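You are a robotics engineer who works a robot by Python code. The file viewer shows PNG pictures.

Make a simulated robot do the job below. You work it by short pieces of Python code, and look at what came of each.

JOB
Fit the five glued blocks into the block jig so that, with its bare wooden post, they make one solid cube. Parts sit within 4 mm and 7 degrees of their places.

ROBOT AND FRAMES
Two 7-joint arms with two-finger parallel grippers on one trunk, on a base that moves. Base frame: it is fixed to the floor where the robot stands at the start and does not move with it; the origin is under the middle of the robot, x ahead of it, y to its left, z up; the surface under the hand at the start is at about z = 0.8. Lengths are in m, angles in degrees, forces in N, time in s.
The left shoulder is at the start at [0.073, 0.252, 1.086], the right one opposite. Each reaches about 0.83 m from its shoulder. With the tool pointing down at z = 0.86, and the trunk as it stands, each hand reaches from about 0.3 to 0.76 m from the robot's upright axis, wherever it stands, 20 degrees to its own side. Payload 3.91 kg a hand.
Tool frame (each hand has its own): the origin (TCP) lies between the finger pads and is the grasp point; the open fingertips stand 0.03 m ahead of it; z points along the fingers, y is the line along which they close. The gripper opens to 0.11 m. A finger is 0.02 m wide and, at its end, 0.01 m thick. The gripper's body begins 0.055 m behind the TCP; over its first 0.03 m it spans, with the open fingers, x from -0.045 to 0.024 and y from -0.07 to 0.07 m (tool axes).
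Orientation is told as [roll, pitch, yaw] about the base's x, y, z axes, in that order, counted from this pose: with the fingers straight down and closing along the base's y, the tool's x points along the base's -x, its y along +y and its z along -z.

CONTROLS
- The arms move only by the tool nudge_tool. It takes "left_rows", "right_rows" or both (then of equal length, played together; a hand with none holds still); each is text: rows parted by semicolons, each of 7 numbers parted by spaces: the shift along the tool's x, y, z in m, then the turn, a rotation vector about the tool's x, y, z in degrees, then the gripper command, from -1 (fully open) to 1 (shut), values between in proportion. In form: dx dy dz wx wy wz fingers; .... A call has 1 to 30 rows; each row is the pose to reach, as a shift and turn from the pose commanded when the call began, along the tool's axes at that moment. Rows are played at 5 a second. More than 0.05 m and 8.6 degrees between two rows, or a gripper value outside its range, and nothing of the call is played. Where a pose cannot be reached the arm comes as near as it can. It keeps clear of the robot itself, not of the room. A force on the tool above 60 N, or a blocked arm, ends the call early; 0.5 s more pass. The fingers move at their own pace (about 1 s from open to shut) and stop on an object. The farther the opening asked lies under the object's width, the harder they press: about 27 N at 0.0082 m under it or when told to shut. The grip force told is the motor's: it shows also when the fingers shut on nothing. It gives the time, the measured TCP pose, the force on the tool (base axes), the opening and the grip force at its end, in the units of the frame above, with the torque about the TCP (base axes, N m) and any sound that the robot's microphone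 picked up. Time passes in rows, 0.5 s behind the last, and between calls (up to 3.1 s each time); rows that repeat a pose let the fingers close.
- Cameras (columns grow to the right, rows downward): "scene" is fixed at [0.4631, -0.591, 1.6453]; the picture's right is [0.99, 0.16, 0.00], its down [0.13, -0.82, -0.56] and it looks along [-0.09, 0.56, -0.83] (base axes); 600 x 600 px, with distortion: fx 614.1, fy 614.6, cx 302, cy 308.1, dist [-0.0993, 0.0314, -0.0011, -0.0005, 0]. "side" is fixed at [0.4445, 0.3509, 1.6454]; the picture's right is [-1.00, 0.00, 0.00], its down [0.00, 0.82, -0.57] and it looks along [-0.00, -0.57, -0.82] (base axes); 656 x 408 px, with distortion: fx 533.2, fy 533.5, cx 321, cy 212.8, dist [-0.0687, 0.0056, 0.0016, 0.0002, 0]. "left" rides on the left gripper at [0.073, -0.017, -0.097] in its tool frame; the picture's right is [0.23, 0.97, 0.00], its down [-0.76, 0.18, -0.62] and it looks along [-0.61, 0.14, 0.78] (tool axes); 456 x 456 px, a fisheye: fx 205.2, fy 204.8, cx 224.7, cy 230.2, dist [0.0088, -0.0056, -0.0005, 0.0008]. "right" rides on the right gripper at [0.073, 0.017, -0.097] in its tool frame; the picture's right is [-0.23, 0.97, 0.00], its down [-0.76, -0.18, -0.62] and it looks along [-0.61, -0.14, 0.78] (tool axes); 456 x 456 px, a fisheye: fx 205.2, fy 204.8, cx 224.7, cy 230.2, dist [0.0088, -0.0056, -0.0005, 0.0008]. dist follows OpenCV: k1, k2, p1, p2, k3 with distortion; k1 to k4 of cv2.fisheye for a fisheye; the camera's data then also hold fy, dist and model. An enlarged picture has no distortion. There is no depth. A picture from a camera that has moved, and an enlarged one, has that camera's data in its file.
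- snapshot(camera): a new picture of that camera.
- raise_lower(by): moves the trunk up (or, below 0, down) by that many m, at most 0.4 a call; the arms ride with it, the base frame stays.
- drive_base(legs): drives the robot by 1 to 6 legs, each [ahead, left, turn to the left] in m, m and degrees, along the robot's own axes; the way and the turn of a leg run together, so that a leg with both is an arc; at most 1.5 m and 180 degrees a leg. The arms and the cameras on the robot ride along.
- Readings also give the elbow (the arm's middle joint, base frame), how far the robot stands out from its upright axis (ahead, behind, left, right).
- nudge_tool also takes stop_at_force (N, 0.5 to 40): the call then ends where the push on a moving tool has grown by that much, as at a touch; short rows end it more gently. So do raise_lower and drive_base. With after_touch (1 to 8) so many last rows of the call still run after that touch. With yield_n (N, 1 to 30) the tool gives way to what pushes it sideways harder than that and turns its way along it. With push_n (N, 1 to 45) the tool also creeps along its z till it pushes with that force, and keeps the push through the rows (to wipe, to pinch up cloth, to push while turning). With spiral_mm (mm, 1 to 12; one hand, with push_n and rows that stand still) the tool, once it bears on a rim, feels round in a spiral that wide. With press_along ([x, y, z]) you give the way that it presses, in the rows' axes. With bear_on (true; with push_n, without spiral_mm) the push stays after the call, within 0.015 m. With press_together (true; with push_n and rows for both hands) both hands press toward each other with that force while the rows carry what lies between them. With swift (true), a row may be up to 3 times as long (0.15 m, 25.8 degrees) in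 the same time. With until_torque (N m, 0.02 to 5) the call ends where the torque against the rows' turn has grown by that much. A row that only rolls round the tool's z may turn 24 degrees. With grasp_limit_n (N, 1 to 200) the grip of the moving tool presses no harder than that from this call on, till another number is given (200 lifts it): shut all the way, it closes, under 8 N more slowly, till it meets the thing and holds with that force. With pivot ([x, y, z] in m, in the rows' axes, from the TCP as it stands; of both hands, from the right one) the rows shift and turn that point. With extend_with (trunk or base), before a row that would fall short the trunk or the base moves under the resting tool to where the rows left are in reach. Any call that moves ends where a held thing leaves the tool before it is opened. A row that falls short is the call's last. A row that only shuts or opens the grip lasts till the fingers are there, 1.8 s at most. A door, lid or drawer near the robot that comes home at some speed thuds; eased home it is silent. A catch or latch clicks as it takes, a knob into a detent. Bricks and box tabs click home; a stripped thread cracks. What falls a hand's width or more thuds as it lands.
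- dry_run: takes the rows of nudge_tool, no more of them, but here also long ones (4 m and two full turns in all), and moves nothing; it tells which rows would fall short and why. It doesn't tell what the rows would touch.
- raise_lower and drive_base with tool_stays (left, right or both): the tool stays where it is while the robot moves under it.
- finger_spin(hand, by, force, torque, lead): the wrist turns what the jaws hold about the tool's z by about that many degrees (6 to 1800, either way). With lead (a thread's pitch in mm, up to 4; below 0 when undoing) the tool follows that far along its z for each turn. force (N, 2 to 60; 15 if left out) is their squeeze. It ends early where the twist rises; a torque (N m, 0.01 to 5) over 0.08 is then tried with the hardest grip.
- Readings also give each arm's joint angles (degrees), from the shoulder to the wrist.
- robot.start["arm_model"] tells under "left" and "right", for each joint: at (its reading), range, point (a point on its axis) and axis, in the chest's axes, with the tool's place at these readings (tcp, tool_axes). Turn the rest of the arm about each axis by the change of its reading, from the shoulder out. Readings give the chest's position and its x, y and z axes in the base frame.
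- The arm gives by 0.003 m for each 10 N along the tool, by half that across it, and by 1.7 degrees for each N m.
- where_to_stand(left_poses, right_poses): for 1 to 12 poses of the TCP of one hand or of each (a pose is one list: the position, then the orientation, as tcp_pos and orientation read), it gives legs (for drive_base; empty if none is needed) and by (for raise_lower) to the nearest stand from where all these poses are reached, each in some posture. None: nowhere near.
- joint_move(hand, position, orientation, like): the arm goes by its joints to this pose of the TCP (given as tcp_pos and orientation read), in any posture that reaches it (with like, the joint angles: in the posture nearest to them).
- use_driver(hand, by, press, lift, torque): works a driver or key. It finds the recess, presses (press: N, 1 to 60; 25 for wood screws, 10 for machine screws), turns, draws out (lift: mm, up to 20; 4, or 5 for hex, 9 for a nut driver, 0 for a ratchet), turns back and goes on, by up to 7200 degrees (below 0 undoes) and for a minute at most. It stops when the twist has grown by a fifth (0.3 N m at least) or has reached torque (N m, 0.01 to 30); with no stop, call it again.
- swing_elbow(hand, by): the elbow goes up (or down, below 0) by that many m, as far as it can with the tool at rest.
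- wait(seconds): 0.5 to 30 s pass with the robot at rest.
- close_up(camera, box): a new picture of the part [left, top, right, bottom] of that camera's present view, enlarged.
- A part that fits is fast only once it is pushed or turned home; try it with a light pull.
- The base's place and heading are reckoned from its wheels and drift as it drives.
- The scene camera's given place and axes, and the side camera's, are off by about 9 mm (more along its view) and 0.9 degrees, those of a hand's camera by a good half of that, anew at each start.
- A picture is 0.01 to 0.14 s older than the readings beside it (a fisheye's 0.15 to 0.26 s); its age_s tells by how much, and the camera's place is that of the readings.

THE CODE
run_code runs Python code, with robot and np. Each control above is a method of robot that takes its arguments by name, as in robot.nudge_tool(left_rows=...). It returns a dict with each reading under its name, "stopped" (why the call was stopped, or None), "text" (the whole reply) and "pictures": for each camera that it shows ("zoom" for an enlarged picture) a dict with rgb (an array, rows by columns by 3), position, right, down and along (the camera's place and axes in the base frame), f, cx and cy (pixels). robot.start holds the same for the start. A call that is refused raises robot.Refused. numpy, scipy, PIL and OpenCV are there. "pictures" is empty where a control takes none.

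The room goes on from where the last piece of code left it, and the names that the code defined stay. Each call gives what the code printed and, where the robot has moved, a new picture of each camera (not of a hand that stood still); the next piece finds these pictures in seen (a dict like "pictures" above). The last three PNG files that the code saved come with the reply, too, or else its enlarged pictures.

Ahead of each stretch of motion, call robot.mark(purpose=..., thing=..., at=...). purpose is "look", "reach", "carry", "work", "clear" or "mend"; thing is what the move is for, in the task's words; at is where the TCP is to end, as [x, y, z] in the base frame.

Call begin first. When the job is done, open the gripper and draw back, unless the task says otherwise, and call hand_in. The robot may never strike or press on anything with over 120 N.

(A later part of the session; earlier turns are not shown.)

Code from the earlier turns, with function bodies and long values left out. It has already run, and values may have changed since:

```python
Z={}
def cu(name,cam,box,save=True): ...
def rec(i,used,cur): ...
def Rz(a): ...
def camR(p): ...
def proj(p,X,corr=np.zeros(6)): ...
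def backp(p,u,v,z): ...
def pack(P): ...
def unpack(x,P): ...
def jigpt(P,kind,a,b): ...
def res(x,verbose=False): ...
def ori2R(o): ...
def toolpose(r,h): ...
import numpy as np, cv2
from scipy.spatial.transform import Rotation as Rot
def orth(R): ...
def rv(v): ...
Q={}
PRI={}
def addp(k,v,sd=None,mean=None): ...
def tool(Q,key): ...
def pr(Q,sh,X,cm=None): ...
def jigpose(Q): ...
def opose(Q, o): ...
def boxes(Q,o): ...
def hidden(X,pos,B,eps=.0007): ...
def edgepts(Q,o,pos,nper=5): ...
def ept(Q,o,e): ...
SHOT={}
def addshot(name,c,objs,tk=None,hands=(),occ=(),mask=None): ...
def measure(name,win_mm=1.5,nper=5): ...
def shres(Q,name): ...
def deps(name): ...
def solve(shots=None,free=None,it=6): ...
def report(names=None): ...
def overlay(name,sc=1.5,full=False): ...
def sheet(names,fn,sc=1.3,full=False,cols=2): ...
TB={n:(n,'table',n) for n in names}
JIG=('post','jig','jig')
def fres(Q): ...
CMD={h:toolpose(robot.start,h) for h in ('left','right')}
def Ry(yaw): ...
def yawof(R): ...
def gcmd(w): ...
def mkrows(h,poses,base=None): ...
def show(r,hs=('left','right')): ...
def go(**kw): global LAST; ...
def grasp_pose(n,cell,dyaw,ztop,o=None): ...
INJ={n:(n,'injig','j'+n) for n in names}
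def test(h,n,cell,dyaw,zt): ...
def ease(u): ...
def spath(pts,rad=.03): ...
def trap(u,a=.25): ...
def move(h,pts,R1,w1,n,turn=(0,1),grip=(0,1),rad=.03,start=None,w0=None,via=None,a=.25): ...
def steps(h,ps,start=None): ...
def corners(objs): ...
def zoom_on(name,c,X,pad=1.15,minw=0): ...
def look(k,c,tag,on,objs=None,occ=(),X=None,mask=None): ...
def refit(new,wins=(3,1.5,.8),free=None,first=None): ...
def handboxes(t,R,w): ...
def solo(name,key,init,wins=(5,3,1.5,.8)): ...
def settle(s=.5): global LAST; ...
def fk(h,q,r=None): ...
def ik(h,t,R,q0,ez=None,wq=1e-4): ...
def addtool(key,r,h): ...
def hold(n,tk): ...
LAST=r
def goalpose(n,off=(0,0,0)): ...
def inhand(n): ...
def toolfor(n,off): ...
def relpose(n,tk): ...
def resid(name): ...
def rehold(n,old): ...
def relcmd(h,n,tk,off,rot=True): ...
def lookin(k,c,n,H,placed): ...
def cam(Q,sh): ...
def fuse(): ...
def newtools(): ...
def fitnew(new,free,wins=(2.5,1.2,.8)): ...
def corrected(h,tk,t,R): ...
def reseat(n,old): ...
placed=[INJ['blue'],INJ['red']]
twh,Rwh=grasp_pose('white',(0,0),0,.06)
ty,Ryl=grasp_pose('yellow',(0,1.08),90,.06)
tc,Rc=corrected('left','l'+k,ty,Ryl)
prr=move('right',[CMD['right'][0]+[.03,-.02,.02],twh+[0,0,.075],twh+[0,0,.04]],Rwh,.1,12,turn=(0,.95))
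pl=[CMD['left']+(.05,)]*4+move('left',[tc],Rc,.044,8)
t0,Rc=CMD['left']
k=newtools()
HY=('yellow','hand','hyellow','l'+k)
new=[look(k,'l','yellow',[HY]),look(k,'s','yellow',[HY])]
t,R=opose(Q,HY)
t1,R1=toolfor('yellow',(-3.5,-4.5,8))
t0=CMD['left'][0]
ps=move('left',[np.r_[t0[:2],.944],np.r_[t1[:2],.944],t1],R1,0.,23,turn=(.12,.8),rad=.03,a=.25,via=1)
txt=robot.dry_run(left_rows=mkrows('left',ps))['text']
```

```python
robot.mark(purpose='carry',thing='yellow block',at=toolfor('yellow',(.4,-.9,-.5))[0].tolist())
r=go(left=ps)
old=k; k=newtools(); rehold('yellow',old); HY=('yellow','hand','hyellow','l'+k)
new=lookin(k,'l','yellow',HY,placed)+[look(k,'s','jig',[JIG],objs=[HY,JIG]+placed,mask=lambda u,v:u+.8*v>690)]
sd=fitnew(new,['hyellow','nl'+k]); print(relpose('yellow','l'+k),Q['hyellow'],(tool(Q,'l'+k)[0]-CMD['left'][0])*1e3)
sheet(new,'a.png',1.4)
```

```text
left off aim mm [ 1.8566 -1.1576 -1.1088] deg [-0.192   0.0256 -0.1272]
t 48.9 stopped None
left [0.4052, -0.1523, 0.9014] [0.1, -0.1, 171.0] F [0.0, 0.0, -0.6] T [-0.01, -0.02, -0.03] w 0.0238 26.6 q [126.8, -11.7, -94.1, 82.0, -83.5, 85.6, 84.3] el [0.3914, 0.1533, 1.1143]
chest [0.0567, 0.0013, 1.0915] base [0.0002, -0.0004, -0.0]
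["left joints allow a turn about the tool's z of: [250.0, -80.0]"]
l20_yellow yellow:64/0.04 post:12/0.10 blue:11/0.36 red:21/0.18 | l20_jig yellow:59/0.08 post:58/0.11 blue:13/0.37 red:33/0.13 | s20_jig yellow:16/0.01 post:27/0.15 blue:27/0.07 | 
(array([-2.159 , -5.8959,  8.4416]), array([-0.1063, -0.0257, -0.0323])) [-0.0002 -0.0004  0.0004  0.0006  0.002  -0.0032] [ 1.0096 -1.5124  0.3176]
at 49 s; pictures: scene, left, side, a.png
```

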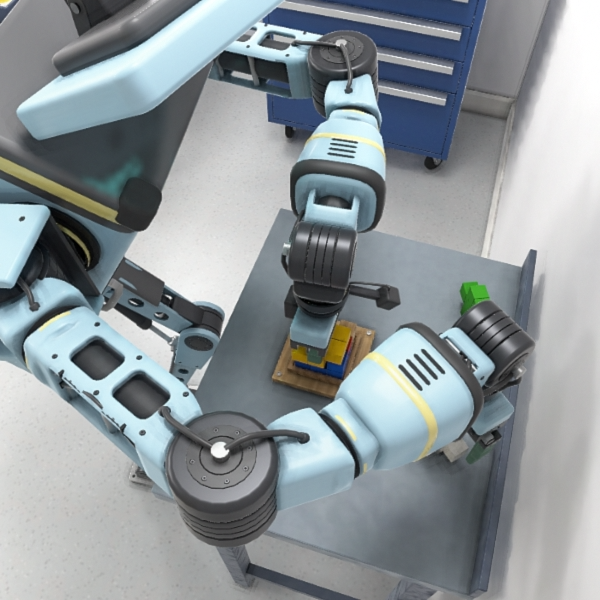

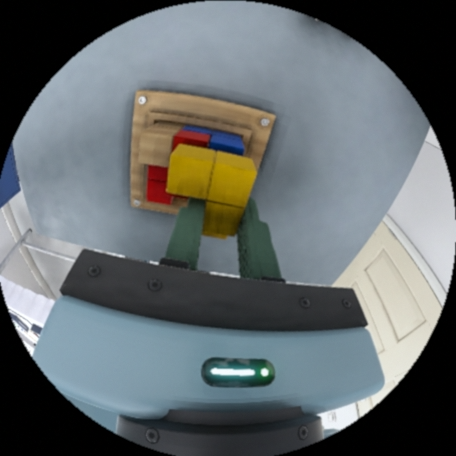

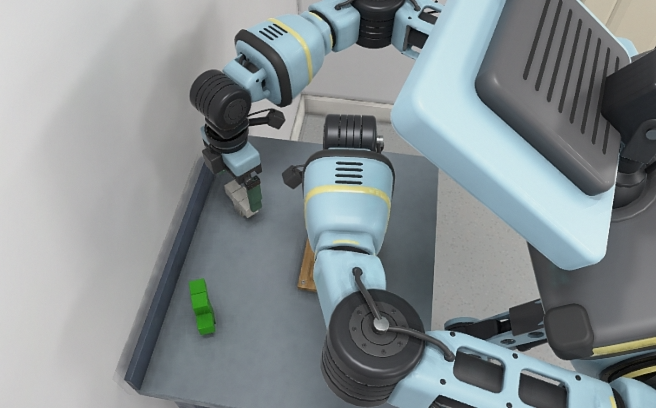

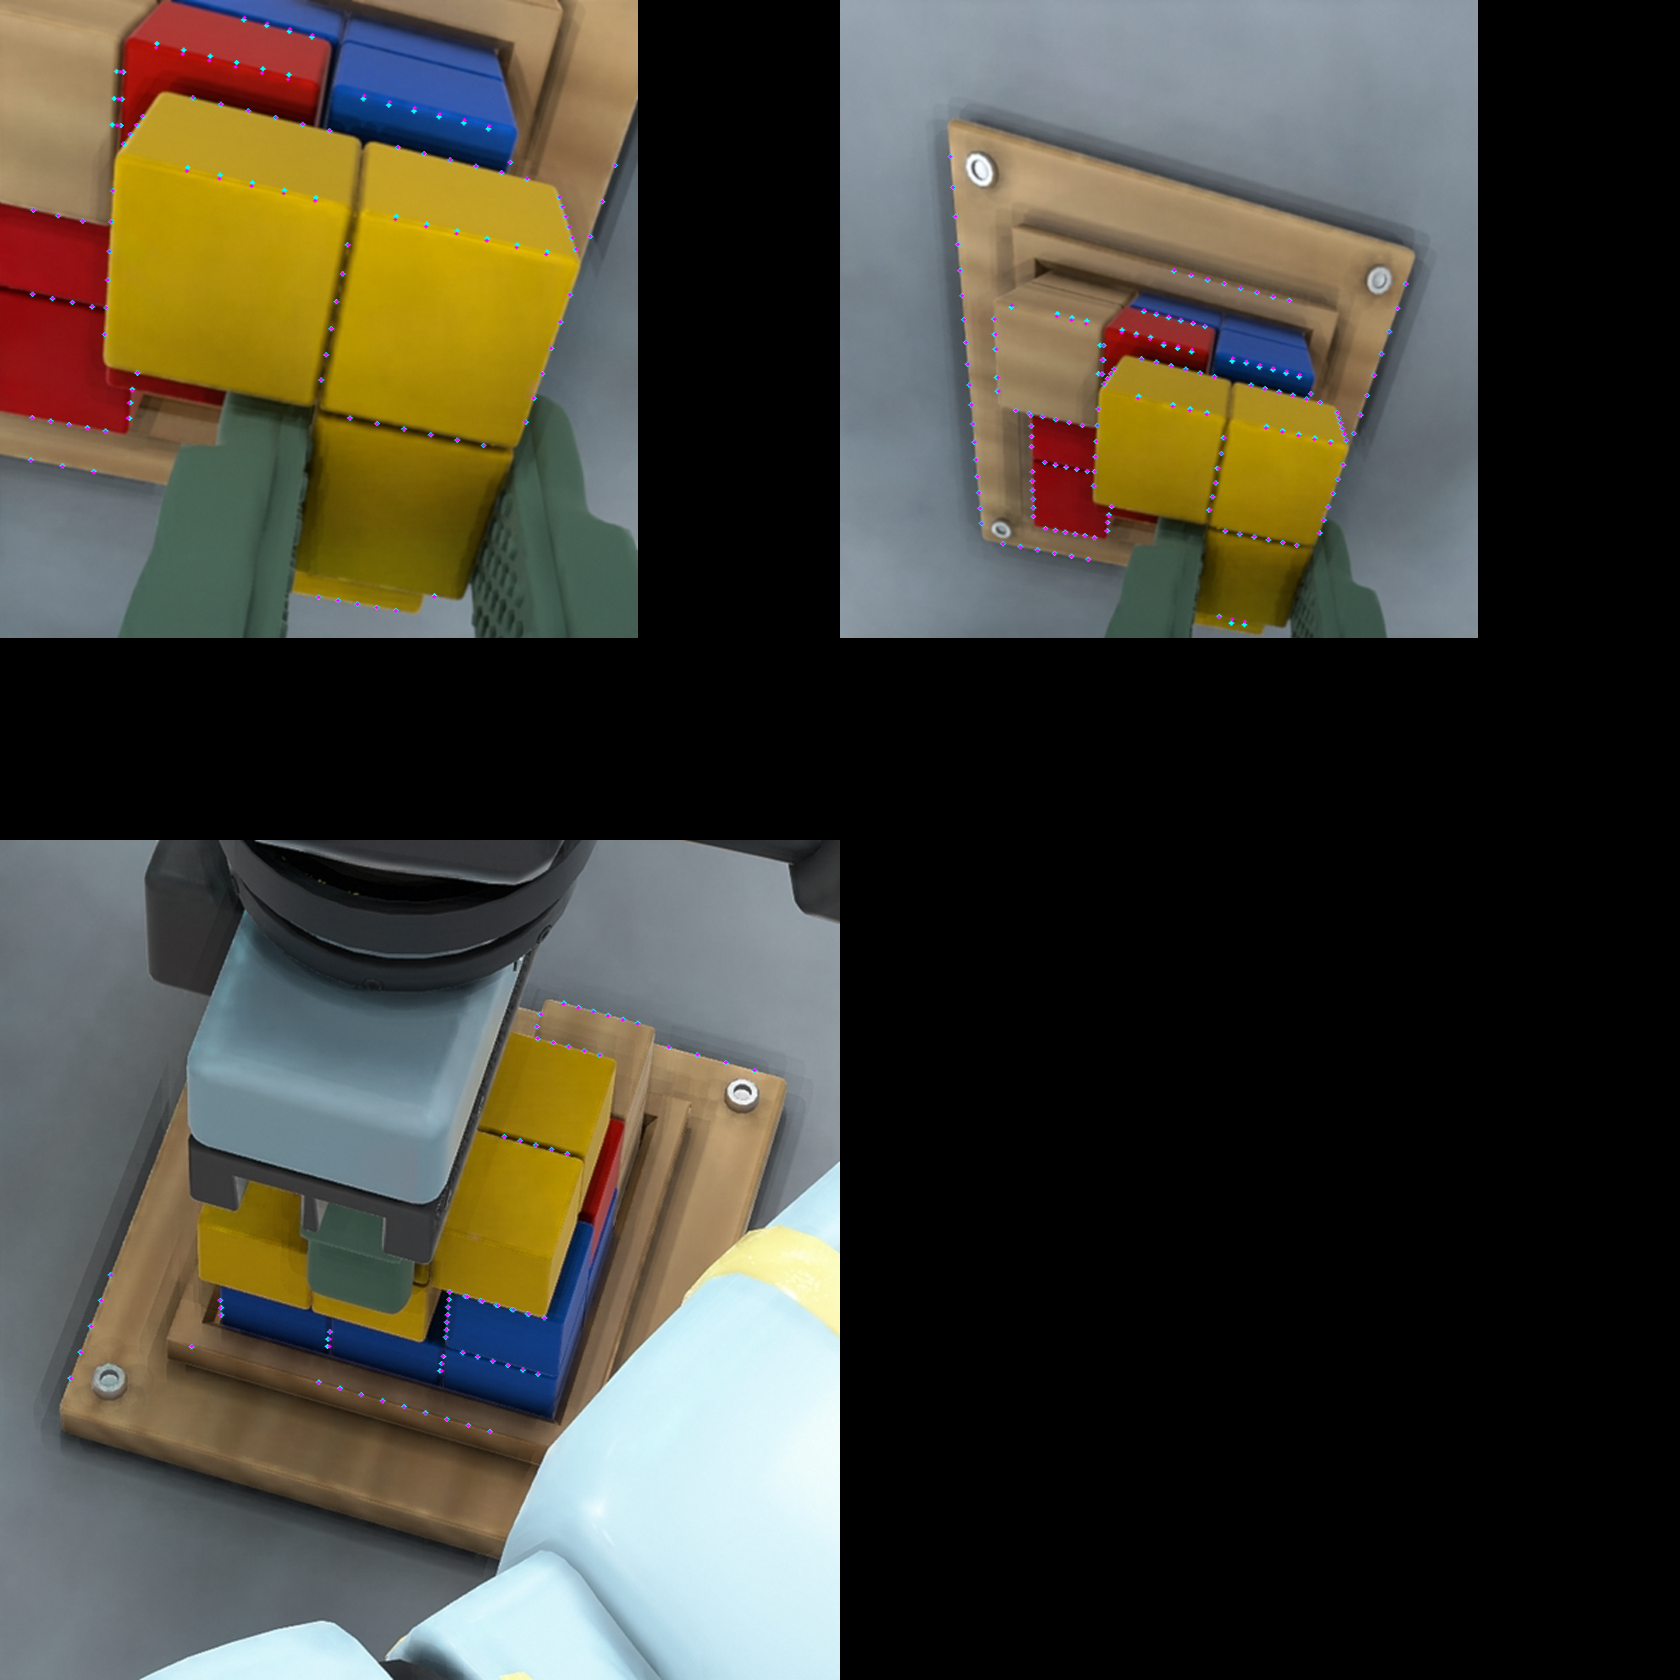

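```python
offs=[(-1.8,-5.2,7.5),(-1.1,-3.8,5.8),(-.4,-2.4,3.9),(.05,-1.5,2.2),(.2,-1.2,1.1),(.2,-1.2,.7),(.2,-1.2,.7)]
ps=[relcmd('left','yellow','l'+k,o)+(0.,) for o in offs]
r=go(left=ps,stop_at_force=5)
old=k; k=newtools(); rehold('yellow',old); HY=('yellow','hand','hyellow','l'+k)
new=lookin(k,'l','yellow',HY,placed)+[look(k,'s','jig',[JIG],objs=[HY,JIG]+placed,mask=lambda u,v:u+.8*v>690)]
sd=fitnew(new,['hyellow','nl'+k]); print(relpose('yellow','l'+k),Q['hyellow'],(tool(Q,'l'+k)[0]-CMD['left'][0])*1e3)
sheet(new,'a.png',1.4)
```

```text
left off aim mm [ 0.2897 -1.4016  0.3216] deg [-0.301   0.0165 -0.0595]
t 50.5 stopped None
left [0.4067, -0.1484, 0.8951] [0.1, -0.1, 171.1] F [0.3, 0.8, -0.4] T [-0.03, 0.0, -0.03] w 0.0238 27.0 q [126.1, -11.0, -94.8, 82.7, -84.2, 85.0, 84.2] el [0.3927, 0.1574, 1.1117]
chest [0.0567, 0.0013, 1.0915] base [0.0002, -0.0004, -0.0]
["left joints allow a turn about the tool's z of: [250.0, -80.0]"]
l21_yellow yellow:65/0.04 post:10/0.03 blue:5/0.34 red:15/0.18 | l21_jig yellow:62/0.08 post:71/0.12 blue:12/0.54 red:26/0.18 | s21_jig yellow:17/0.07 post:27/0.15 blue:23/0.15 | 
(array([ 0.1223, -1.5125,  0.9866]), array([-0.2466, -0.1171,  0.0606])) [-0.0003 -0.0004  0.0004  0.0011  0.0031 -0.0036] [ 0.8274 -1.5645  0.5281]
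at 51 s; pictures: scene, left, side, a.png
```

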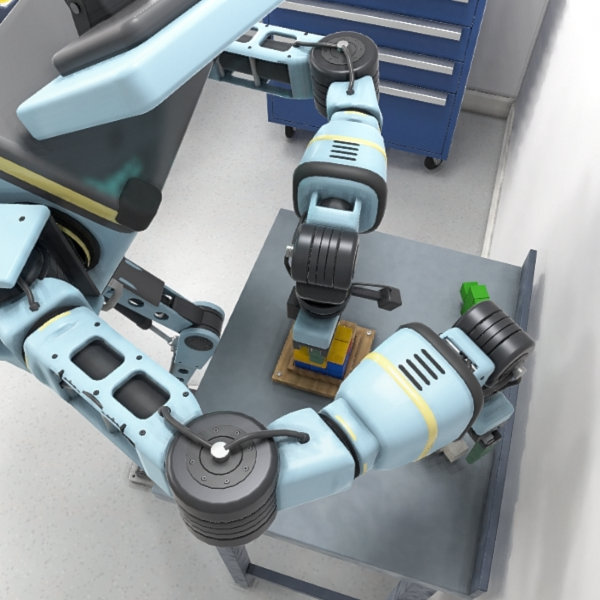

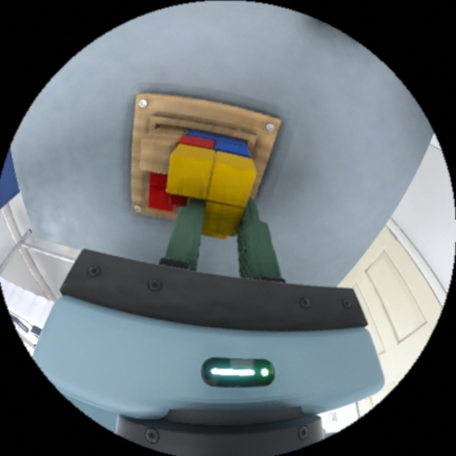

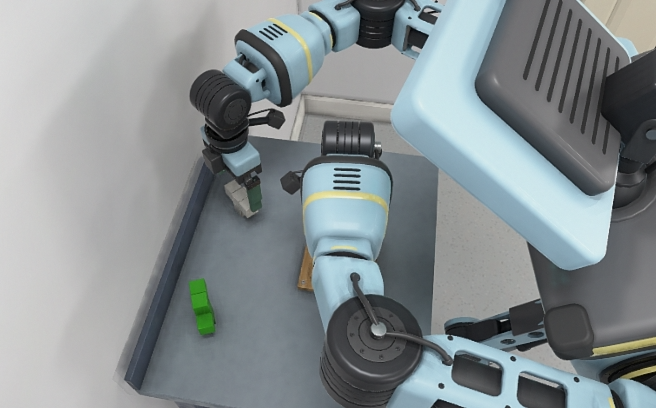

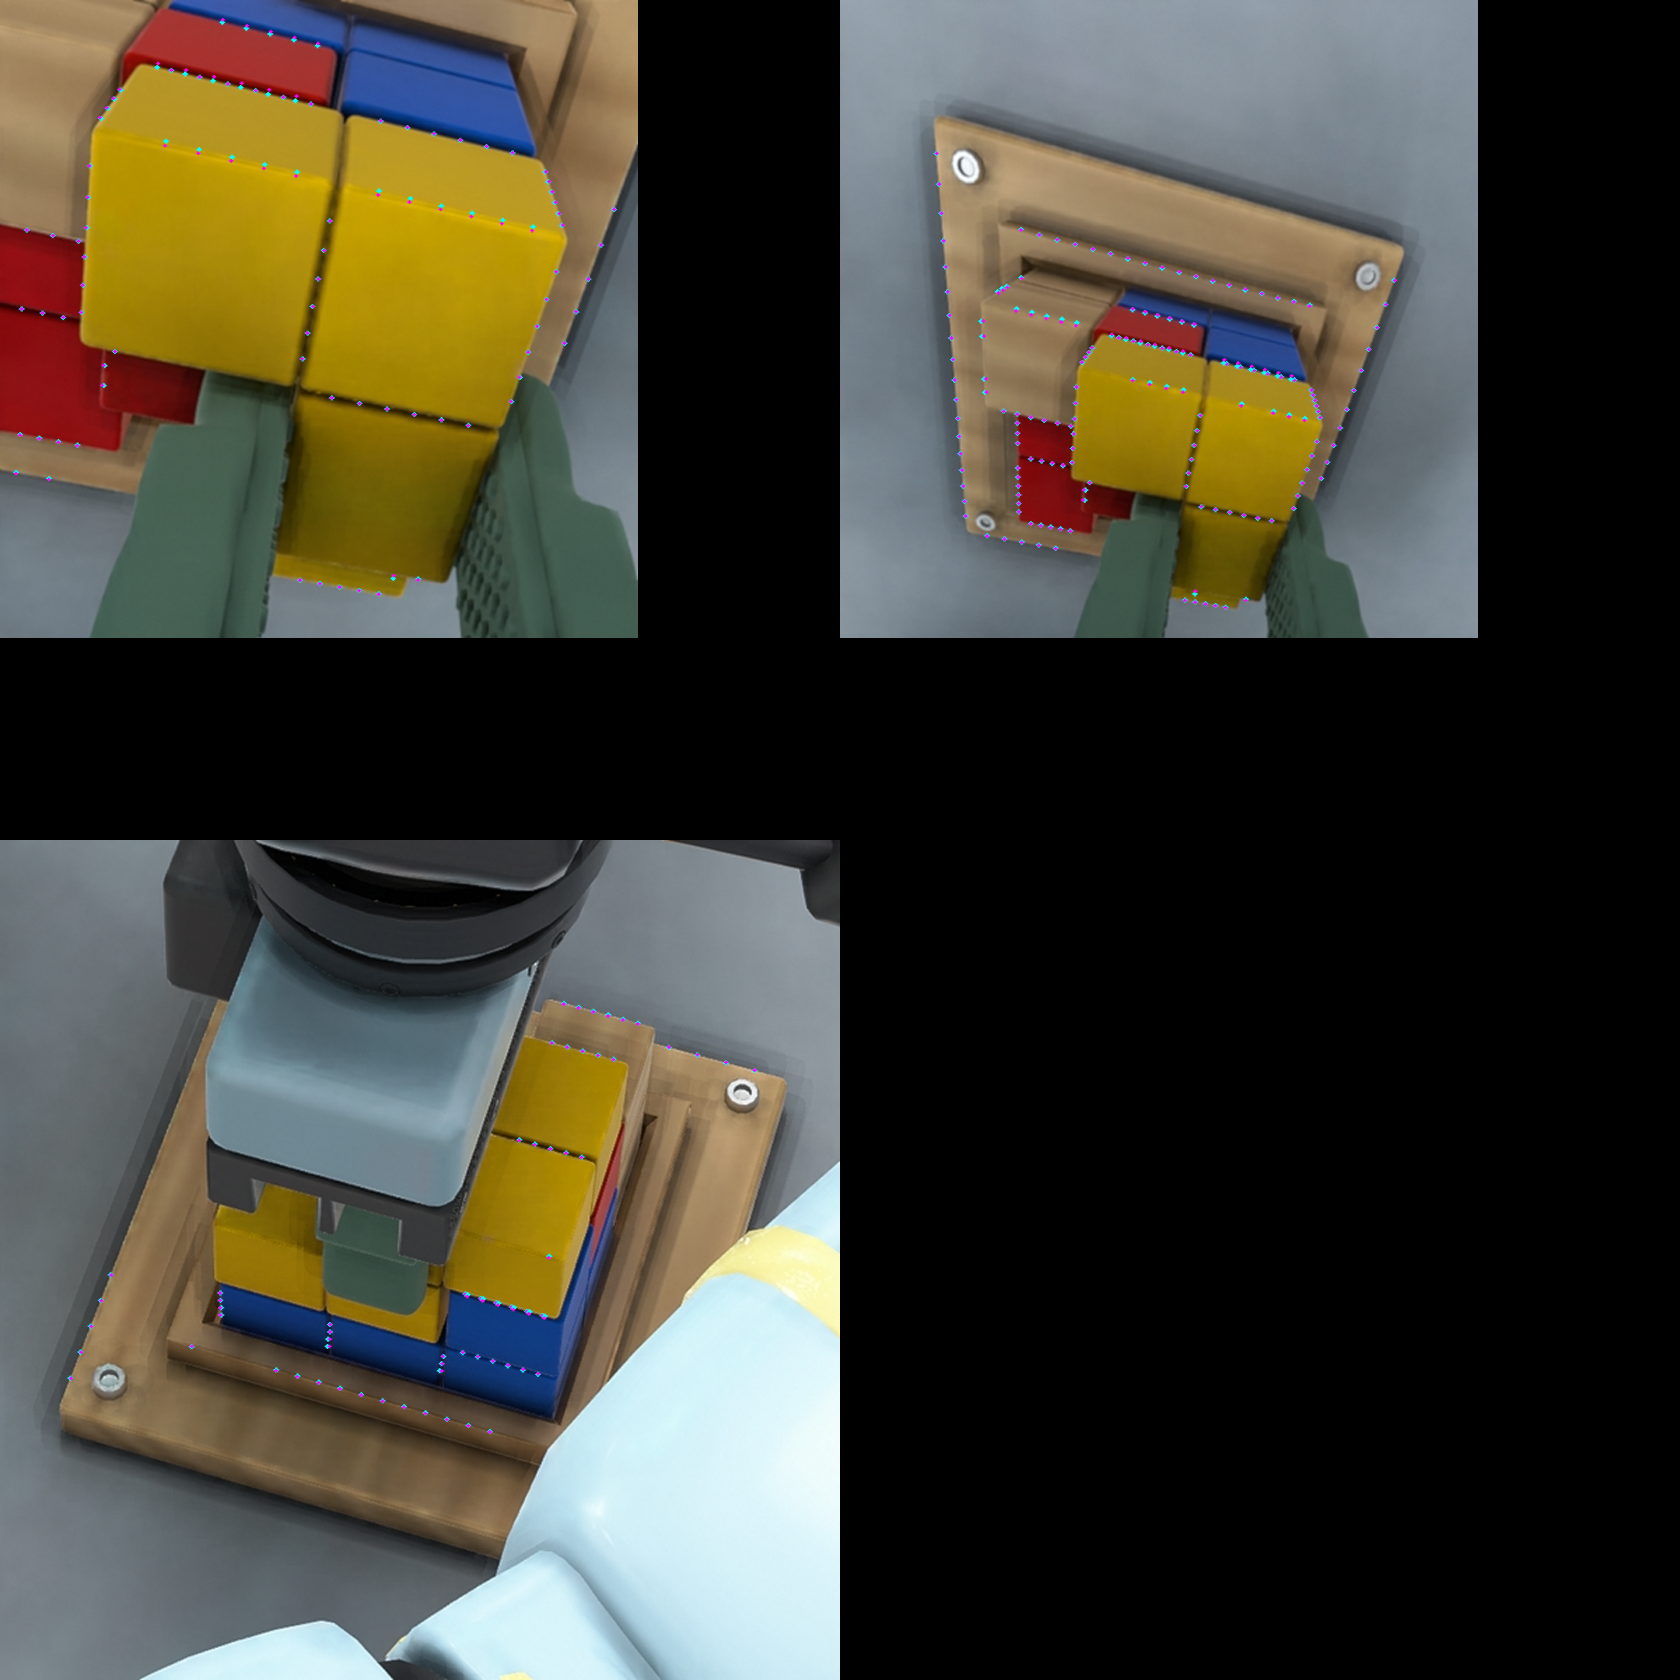

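```python
ps=[relcmd('left','yellow','l'+k,o)+(0.,) for o in [(.4,-.95,.6),(.4,-.9,-.1),(.4,-.9,-.35)]]
r=go(left=ps)
t0,Rc=CMD['left']
robot.mark(purpose='clear',thing='yellow block',at=(t0+[0,0,.05]).tolist())
ps=[(t0,Rc,.035)]+move('left',[t0+[0,0,.05]],Rc,.035,4,w0=.035)
r=go(left=ps)
reseat('blue',k); reseat('red',k)
k=newtools(); PRI['jyellow']=(np.array([0,0,-.0005,0,0,0]),np.array([.002,.002,.0004,.004,.004,.02])); Q['jyellow'][:3]=[.0004,-.0009,-.0005]; placed=[INJ['blue'],INJ['red'],INJ['yellow']]
new=[look(k,'l','jig',[JIG],objs=[JIG]+placed),look(k,'l','yellow',placed,objs=[JIG]+placed),look(k,'s','jig',[JIG],objs=[JIG]+placed,mask=lambda u,v:u+.8*v>860)]
sd=fitnew(new,['jblue','jred','jyellow','nl'+k]); print(Q['jblue'],Q['jred'],Q['jyellow'])
sheet(new,'a.png',1.3)
```

```text
left off aim mm [ 0.035  -0.8151  1.1067] deg [-0.069  -0.1379 -0.1001]
t 51.3 stopped None
left [0.4069, -0.1475, 0.8946] [-0.4, -0.1, 171.0] F [-0.4, -0.6, 2.8] T [-0.01, -0.02, -0.02] w 0.0238 27.2 q [126.1, -11.3, -94.9, 82.1, -84.0, 85.3, 83.9] el [0.3925, 0.1597, 1.1085]
chest [0.0565, 0.0013, 1.0915] base [0.0002, -0.0004, -0.0]
["left joints allow a turn about the tool's z of: [250.0, -80.0]"]
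left off aim mm [-0.865  -0.5151 -0.9933] deg [-0.0689 -0.1379 -0.0001]
t 52.9 stopped None
left [0.406, -0.1472, 0.9425] [-0.4, -0.1, 171.1] F [0.1, -0.2, 0.8] T [0.01, 0.03, 0.01] w 0.0351 0.1 q [130.3, -10.9, -90.6, 81.8, -80.5, 89.3, 83.6] el [0.3902, 0.1586, 1.1325]
chest [0.0567, 0.0013, 1.0915] base [0.0002, -0.0004, -0.0]
["left joints allow a turn about the tool's z of: [250.0, -90.0]"]
l22_jig post:57/0.11 blue:12/0.37 red:38/0.11 yellow:61/0.08 | l22_yellow post:28/0.11 blue:12/0.38 red:38/0.06 yellow:62/0.05 | s22_jig post:35/0.15 blue:41/0.29 red:2/0.19 yellow:73/0.07 | 
[ 0.0003 -0.0006  0.     -0.     -0.      0.0001] [-0.0001  0.0001 -0.      0.     -0.      0.0044] [-0.0001 -0.0007 -0.0002  0.0008 -0.0001 -0.0012]
at 53 s; pictures: scene, left, side, a.png
```

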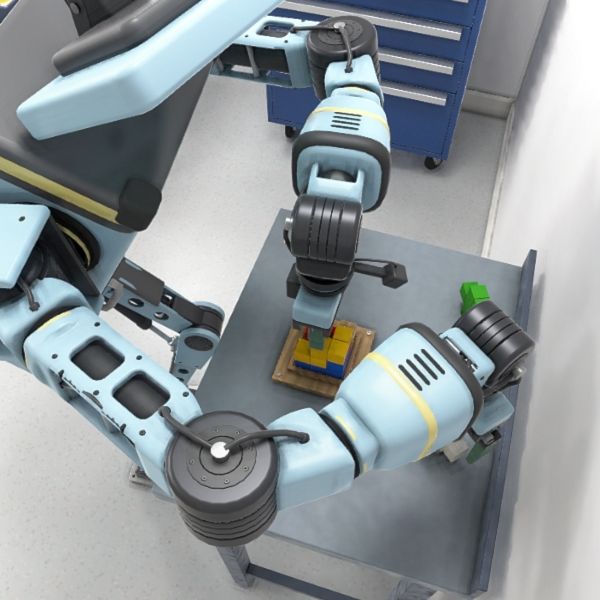

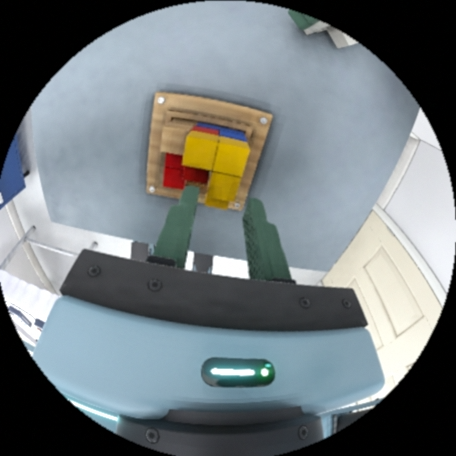

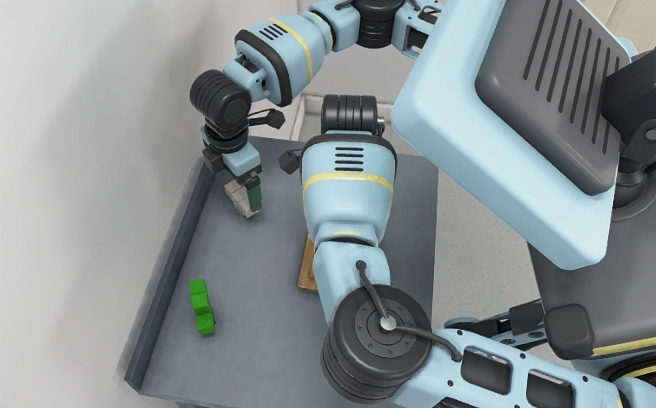

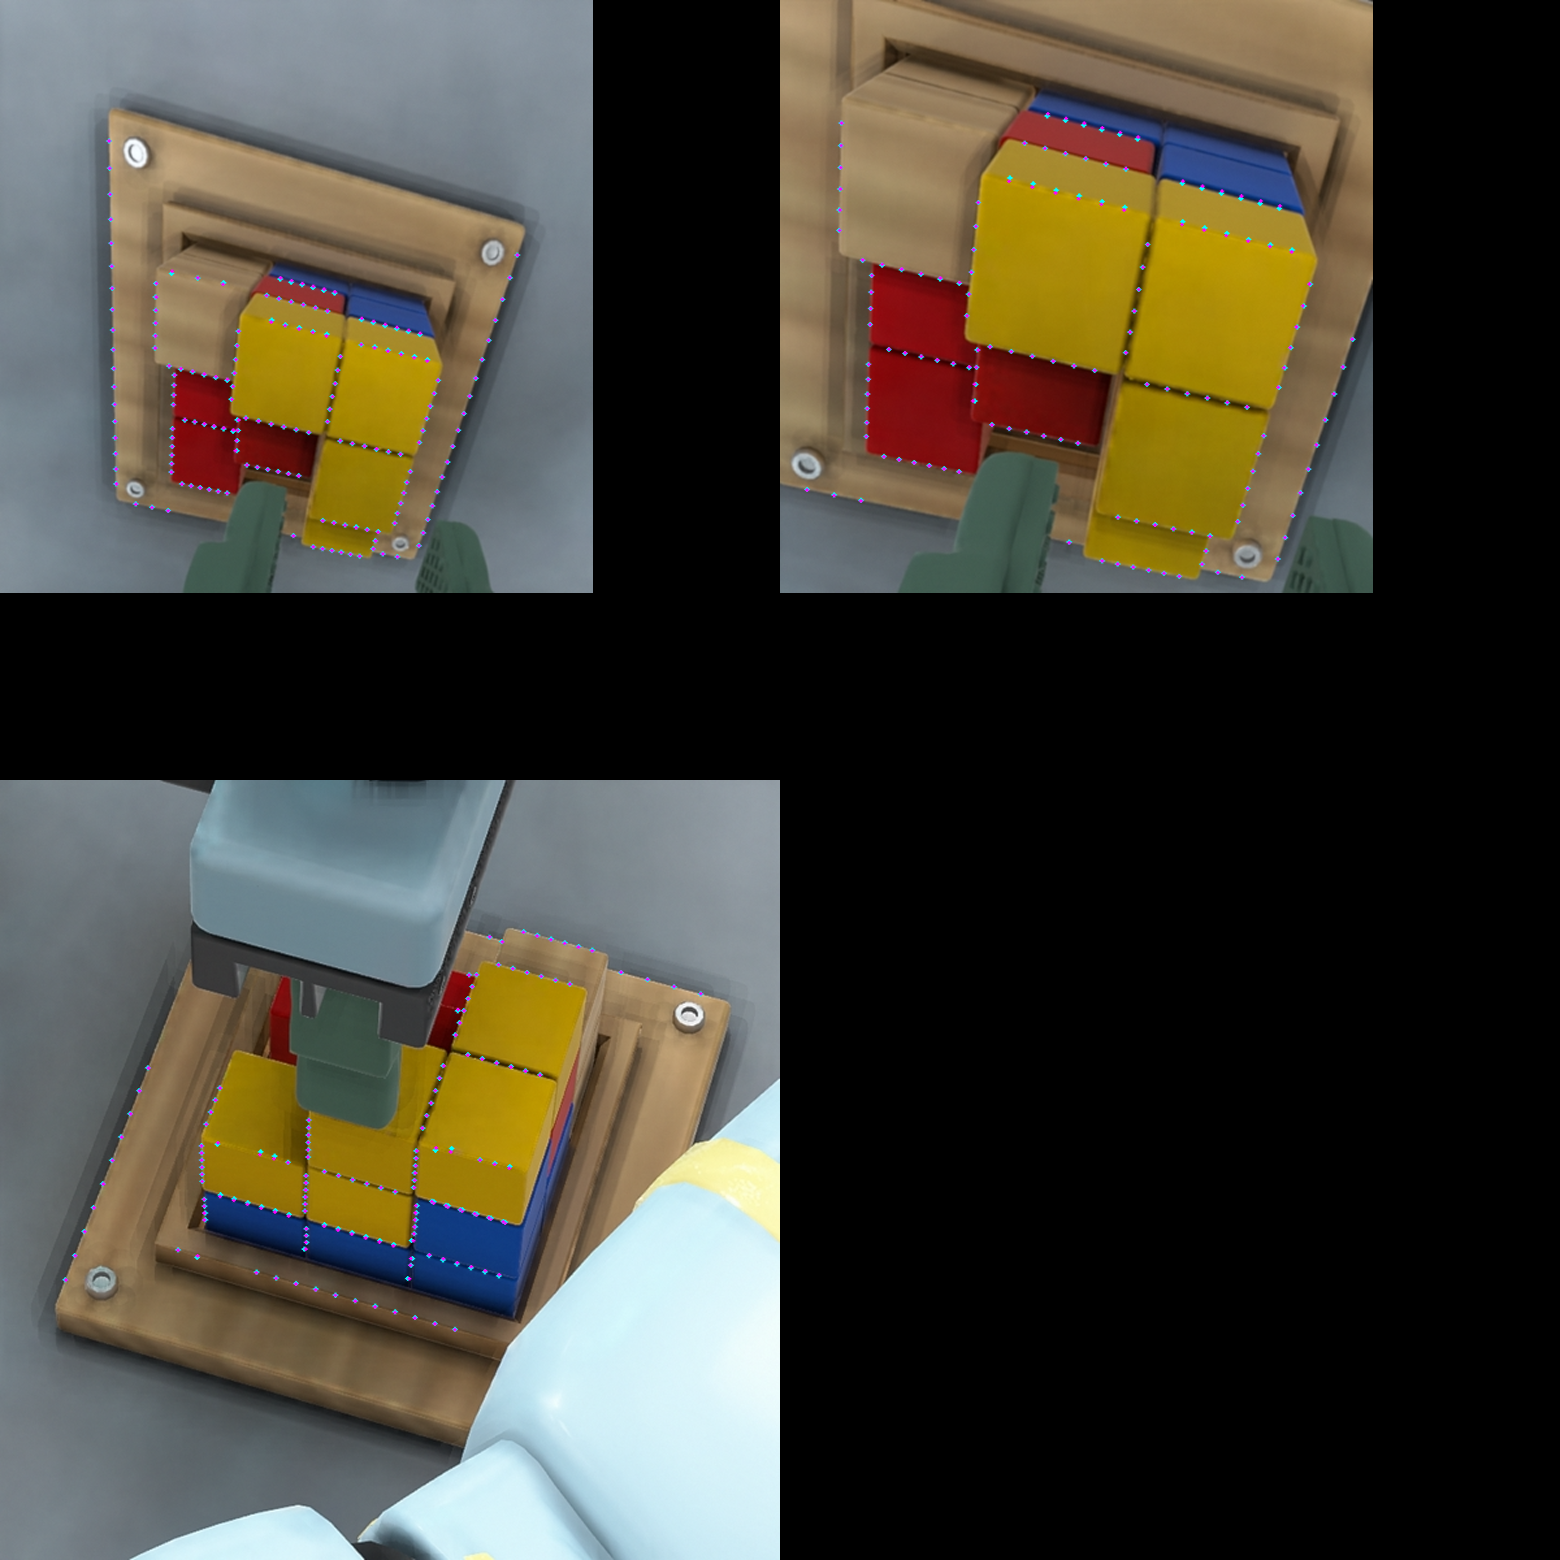

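```python
tgr,Rgr=grasp_pose('green',(0,-.5),0,.085)
t0=CMD['left'][0]
pl=move('left',[np.array([.45,-.03,.95]),np.r_[tgr[:2]+[-.015,.002],.94],tgr+[0,0,.033]],Rgr,.072,23,turn=(.04,.98),via=-1,rad=.06,a=.2)
print(steps('left',pl)); print(np.array([np.r_[p[0],yawof(p[1])] for p in pl[-8:]]))
def hpts(c,t,R):
    sg=1 if c=='l' else -1
    S=[((.073,-.017*sg,-.1),.028),((.04,-.01*sg,-.125),.015),((0,0,-.15),.045),((0,0,-.22),.058),((-.04,0,-.11),.025)]+[((x,y,z),.012) for x in (-.02,.02) for y in np.linspace(-.065,.065,5) for z in (-.06,-.11)]
    return np.array([t+R@np.array(p) for p,_ in S]),np.array([r_ for _,r_ in S])
def clear(ps,h):
    o='right' if h=='left' else 'left'; B,rb=hpts(o[0],*CMD[o]); el=np.array(LAST[o+'_elbow']); wr=CMD[o][0]+[0,0,.2]
    B=np.r_[B,[el+(wr-el)*u for u in np.linspace(0,1,8)]]; rb=np.r_[rb,[.055]*8]; out=[]
    for t,R,_ in ps:
        A,ra=hpts(h[0],t,R); out.append((np.linalg.norm(A[:,None]-B[None],axis=2)-ra[:,None]-rb[None]).min())
    return np.round(min(out),3)
print(clear(pl,'left'))
print(robot.dry_run(left_rows=mkrows('left',pl))['text'])
t2,R2=grasp_pose('green',(0,-.5),0,.085,INJ['green'])
test_ps=pl[2::3]+[pl[-1],(tgr,Rgr,.07),(tgr+[0,0,.03],Rgr,0),(tgr+[-.04,0,.06],Rgr,0),(np.array([.5,-.05,.98]),Ry(0),0),(t2+[0,0,.09],R2,0),(t2,R2,0)]
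print(robot.dry_run(left_rows=mkrows('left',test_ps))['text'])
```

```text
(np.float64(0.0169), np.float64(8.49))
[[ 0.5705 -0.0246  0.9431 56.8874]
 [ 0.5874 -0.0239  0.9416 48.4012]
 [ 0.6042 -0.0232  0.9393 39.9151]
 [ 0.62   -0.0229  0.9355 31.4289]
 [ 0.6312 -0.023   0.9294 23.5894]
 [ 0.6362 -0.0236  0.9217 18.2512]
 [ 0.6391 -0.024   0.917  15.5298]
 [ 0.64   -0.0241  0.9154 15.1483]]
0.05
every row is in reach
left hand would fall short: row 13, 14 (row 13: the arm would meet the robot's body; short by 0.03 m and 76.0 degrees; another posture of the arm reaches the last pose; with extend_with the robot looks for a place from which the rows are in reach)
at 53 s; pictures: scene, side
```

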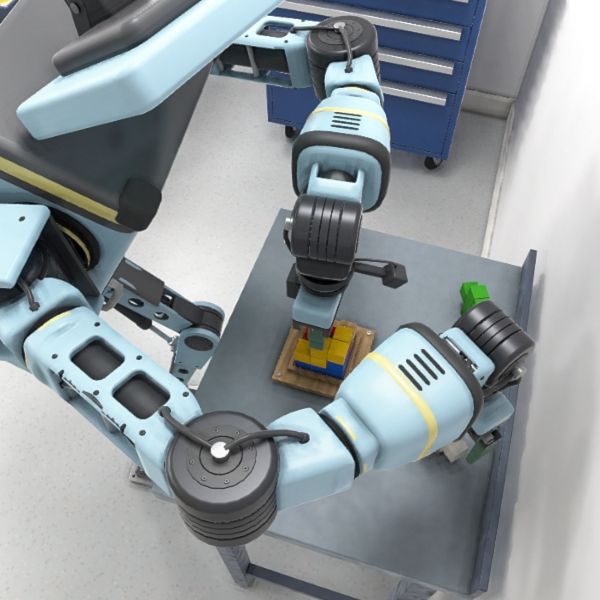

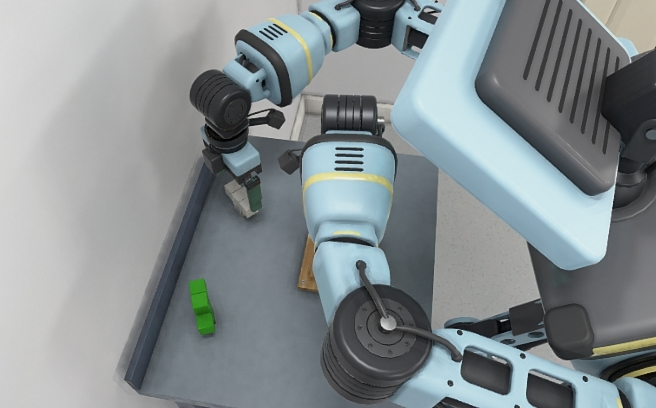

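```python
test_ps=pl[2::3]+[pl[-1],(tgr,Rgr,.07),(tgr+[0,0,.03],Rgr,0),(tgr+[-.04,0,.06],Rgr,0),(np.array([.5,-.05,.98]),Ry(0),0),(t2+[0,0,.09],Ry(-7),0),(t2,Ry(-7),0)]
print(robot.dry_run(left_rows=mkrows('left',test_ps))['text'])
```

```text
every row is in reach
at 53 s; pictures: scene, side
```

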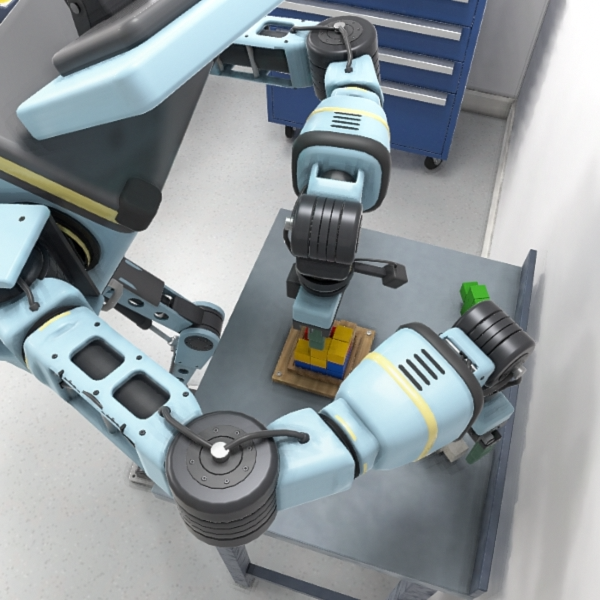

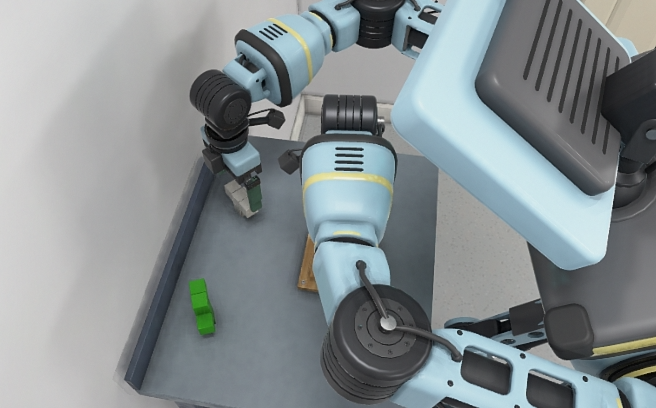

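```python
p=Z['s_green']; pos,Rc_=cam(Q,SHOT['s_green']); pp=dict(p,position=pos,right=Rc_[:,0],down=Rc_[:,1],along=Rc_[:,2])
lip=[backp(pp,u,v,.7974) for u,v in ((569,95),(495,599))]; print('lip',lip)
if min(l[0] for l in lip)>.70:
    robot.mark(purpose='reach',thing='green block',at=tgr.tolist())
    r=go(left=pl)
    k=newtools()
    new=[look(k,'l','green',[TB['green']]),look(k,'s','jig',[JIG],objs=[JIG]+placed,mask=lambda u,v:u+.8*v>860),look(k,'d','jig',[JIG],objs=[JIG]+placed)]
    sd=fitnew(new,['jblue','jred','jyellow','nl'+k]); print(Q['jblue'],Q['jred'],Q['jyellow'],Q['nl'+k])
    sheet(new,'a.png',1.3)
```

```text
lip [array([0.7306, 0.1085, 0.7974]), array([ 0.7033, -0.0692,  0.7974])]
left off aim mm [-0.136  -1.007  -0.8381] deg [-0.0263  0.0965  0.2517]
t 58.2 stopped None
left [0.6399, -0.0251, 0.9146] [0.0, 0.1, 15.4] F [0.3, -0.1, -0.5] T [0.0, 0.02, 0.0] w 0.0723 0.0 q [123.3, -10.5, -90.4, 32.6, -88.0, 91.6, -121.7] el [0.3935, 0.163, 1.0965]
chest [0.0566, 0.0013, 1.092] base [0.0002, -0.0004, -0.0]
["left joints allow a turn about the tool's z of: [50.0, -290.0]"]
l23_green green:90/0.05 | s23_jig post:49/0.15 blue:41/0.29 red:37/0.15 yellow:100/0.07 | d23_jig post:71/0.11 blue:12/0.51 red:64/0.19 yellow:77/0.19 | 
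[ 0.0003 -0.0006  0.     -0.      0.      0.0007] [-0.0001  0.      0.      0.0001  0.      0.0057] [-0.0001 -0.0008 -0.     -0.0003 -0.0003 -0.0027] [-0.0002  0.0003  0.0007  0.0017  0.0014 -0.0011]
at 58 s; pictures: scene, left, side, a.png
```

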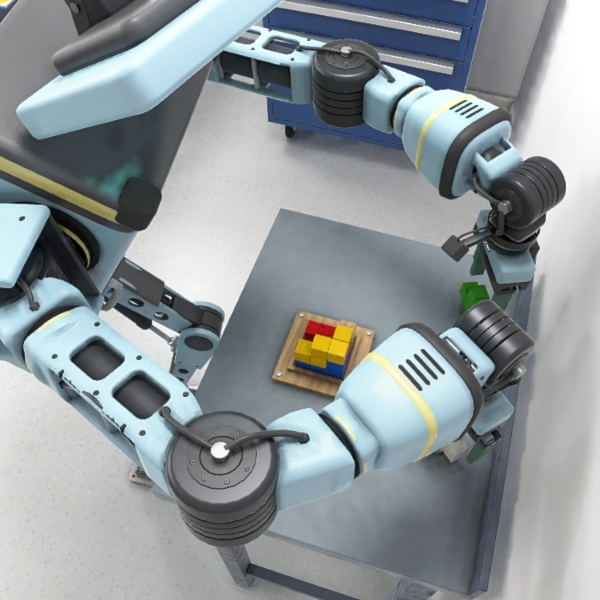

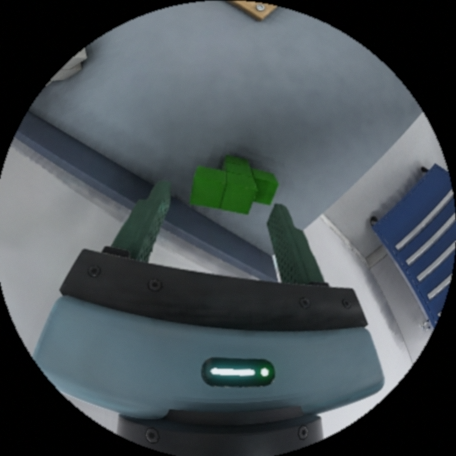

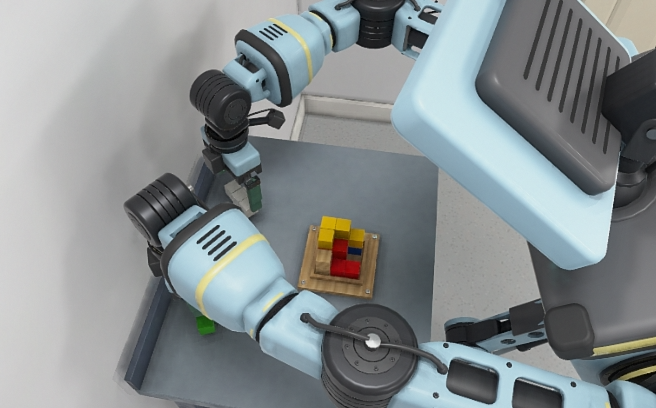

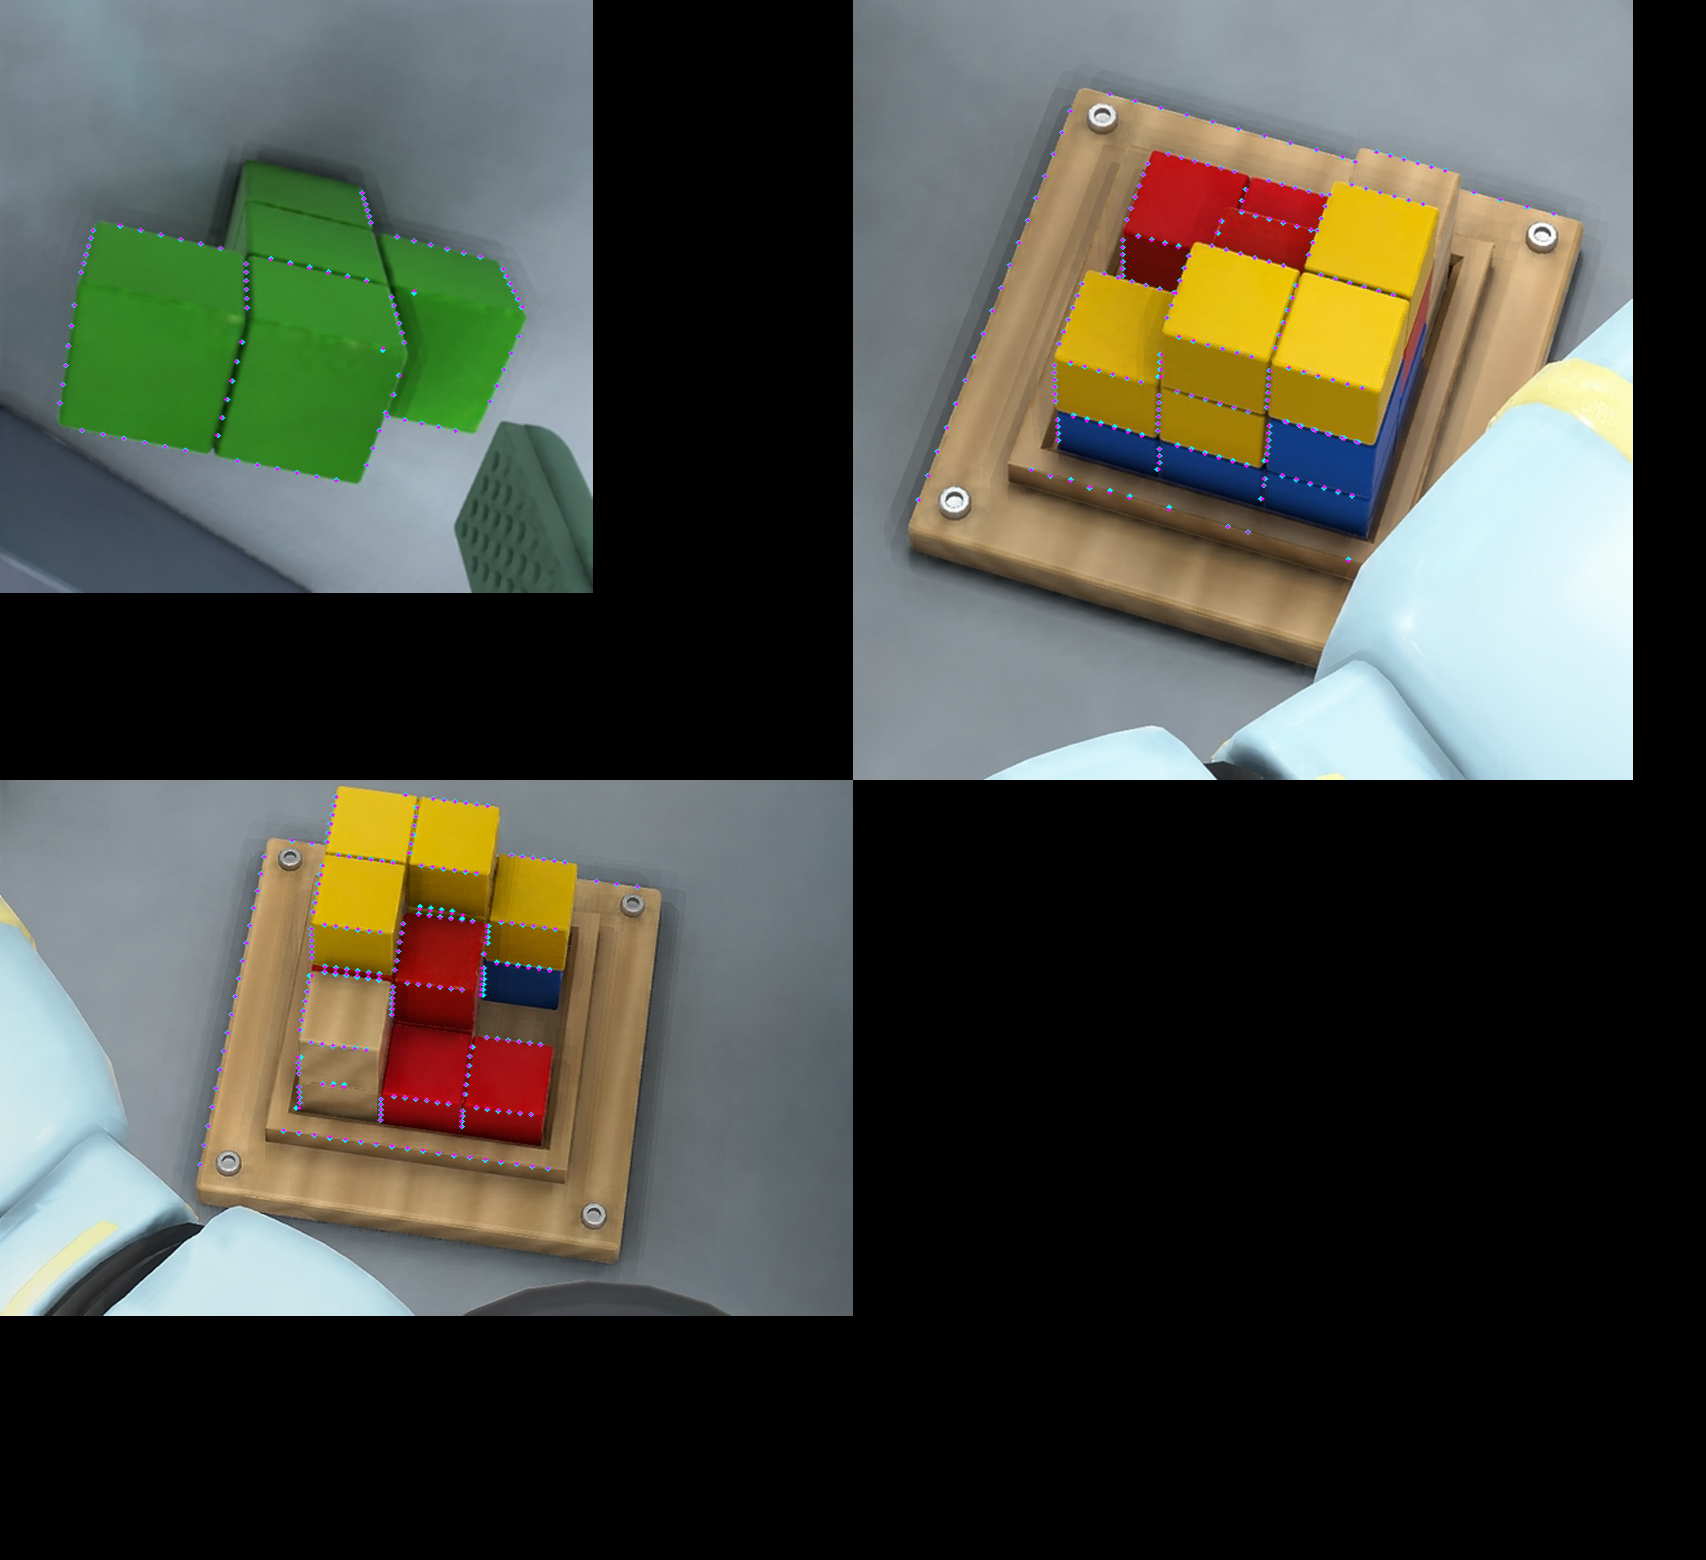

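```python
tgr,Rgr=grasp_pose('green',(0,-.5),0,.085); tc,Rc=corrected('left','l'+k,tgr,Rgr); print(tc-tgr)
r=go(left=move('left',[tc],Rc,.066,6))
k=newtools()
new=[look(k,'l','green',[TB['green']])]
sd=fitnew(new,['nl'+k]); t,R=tool(Q,'l'+k); print('off grasp',R.T@(t-tgr)*1e3,yawof(R)-yawof(Rgr))
sheet(new,'a.png',1.5)
```

```text
[0.0003 0.0007 0.0001]
left off aim mm [ 0.1649 -1.4525 -0.7361] deg [-0.0005  0.0557  0.1382]
t 60.0 stopped None
left [0.6405, -0.0248, 0.8818] [-0.1, -0.1, 15.1] F [0.0, 0.1, 0.1] T [-0.01, -0.02, -0.02] w 0.0664 0.0 q [120.3, -10.1, -91.6, 33.3, -89.2, 88.6, -121.6] el [0.3956, 0.1641, 1.0808]
chest [0.0566, 0.0013, 1.092] base [0.0002, -0.0004, -0.0]
["left joints allow a turn about the tool's z of: [50.0, -290.0]"]
l24_green green:101/0.08 | 
off grasp [ 0.3818 -0.3201  0.53  ] -0.10056541455246837
at 60 s; pictures: scene, left, side, a.png
```

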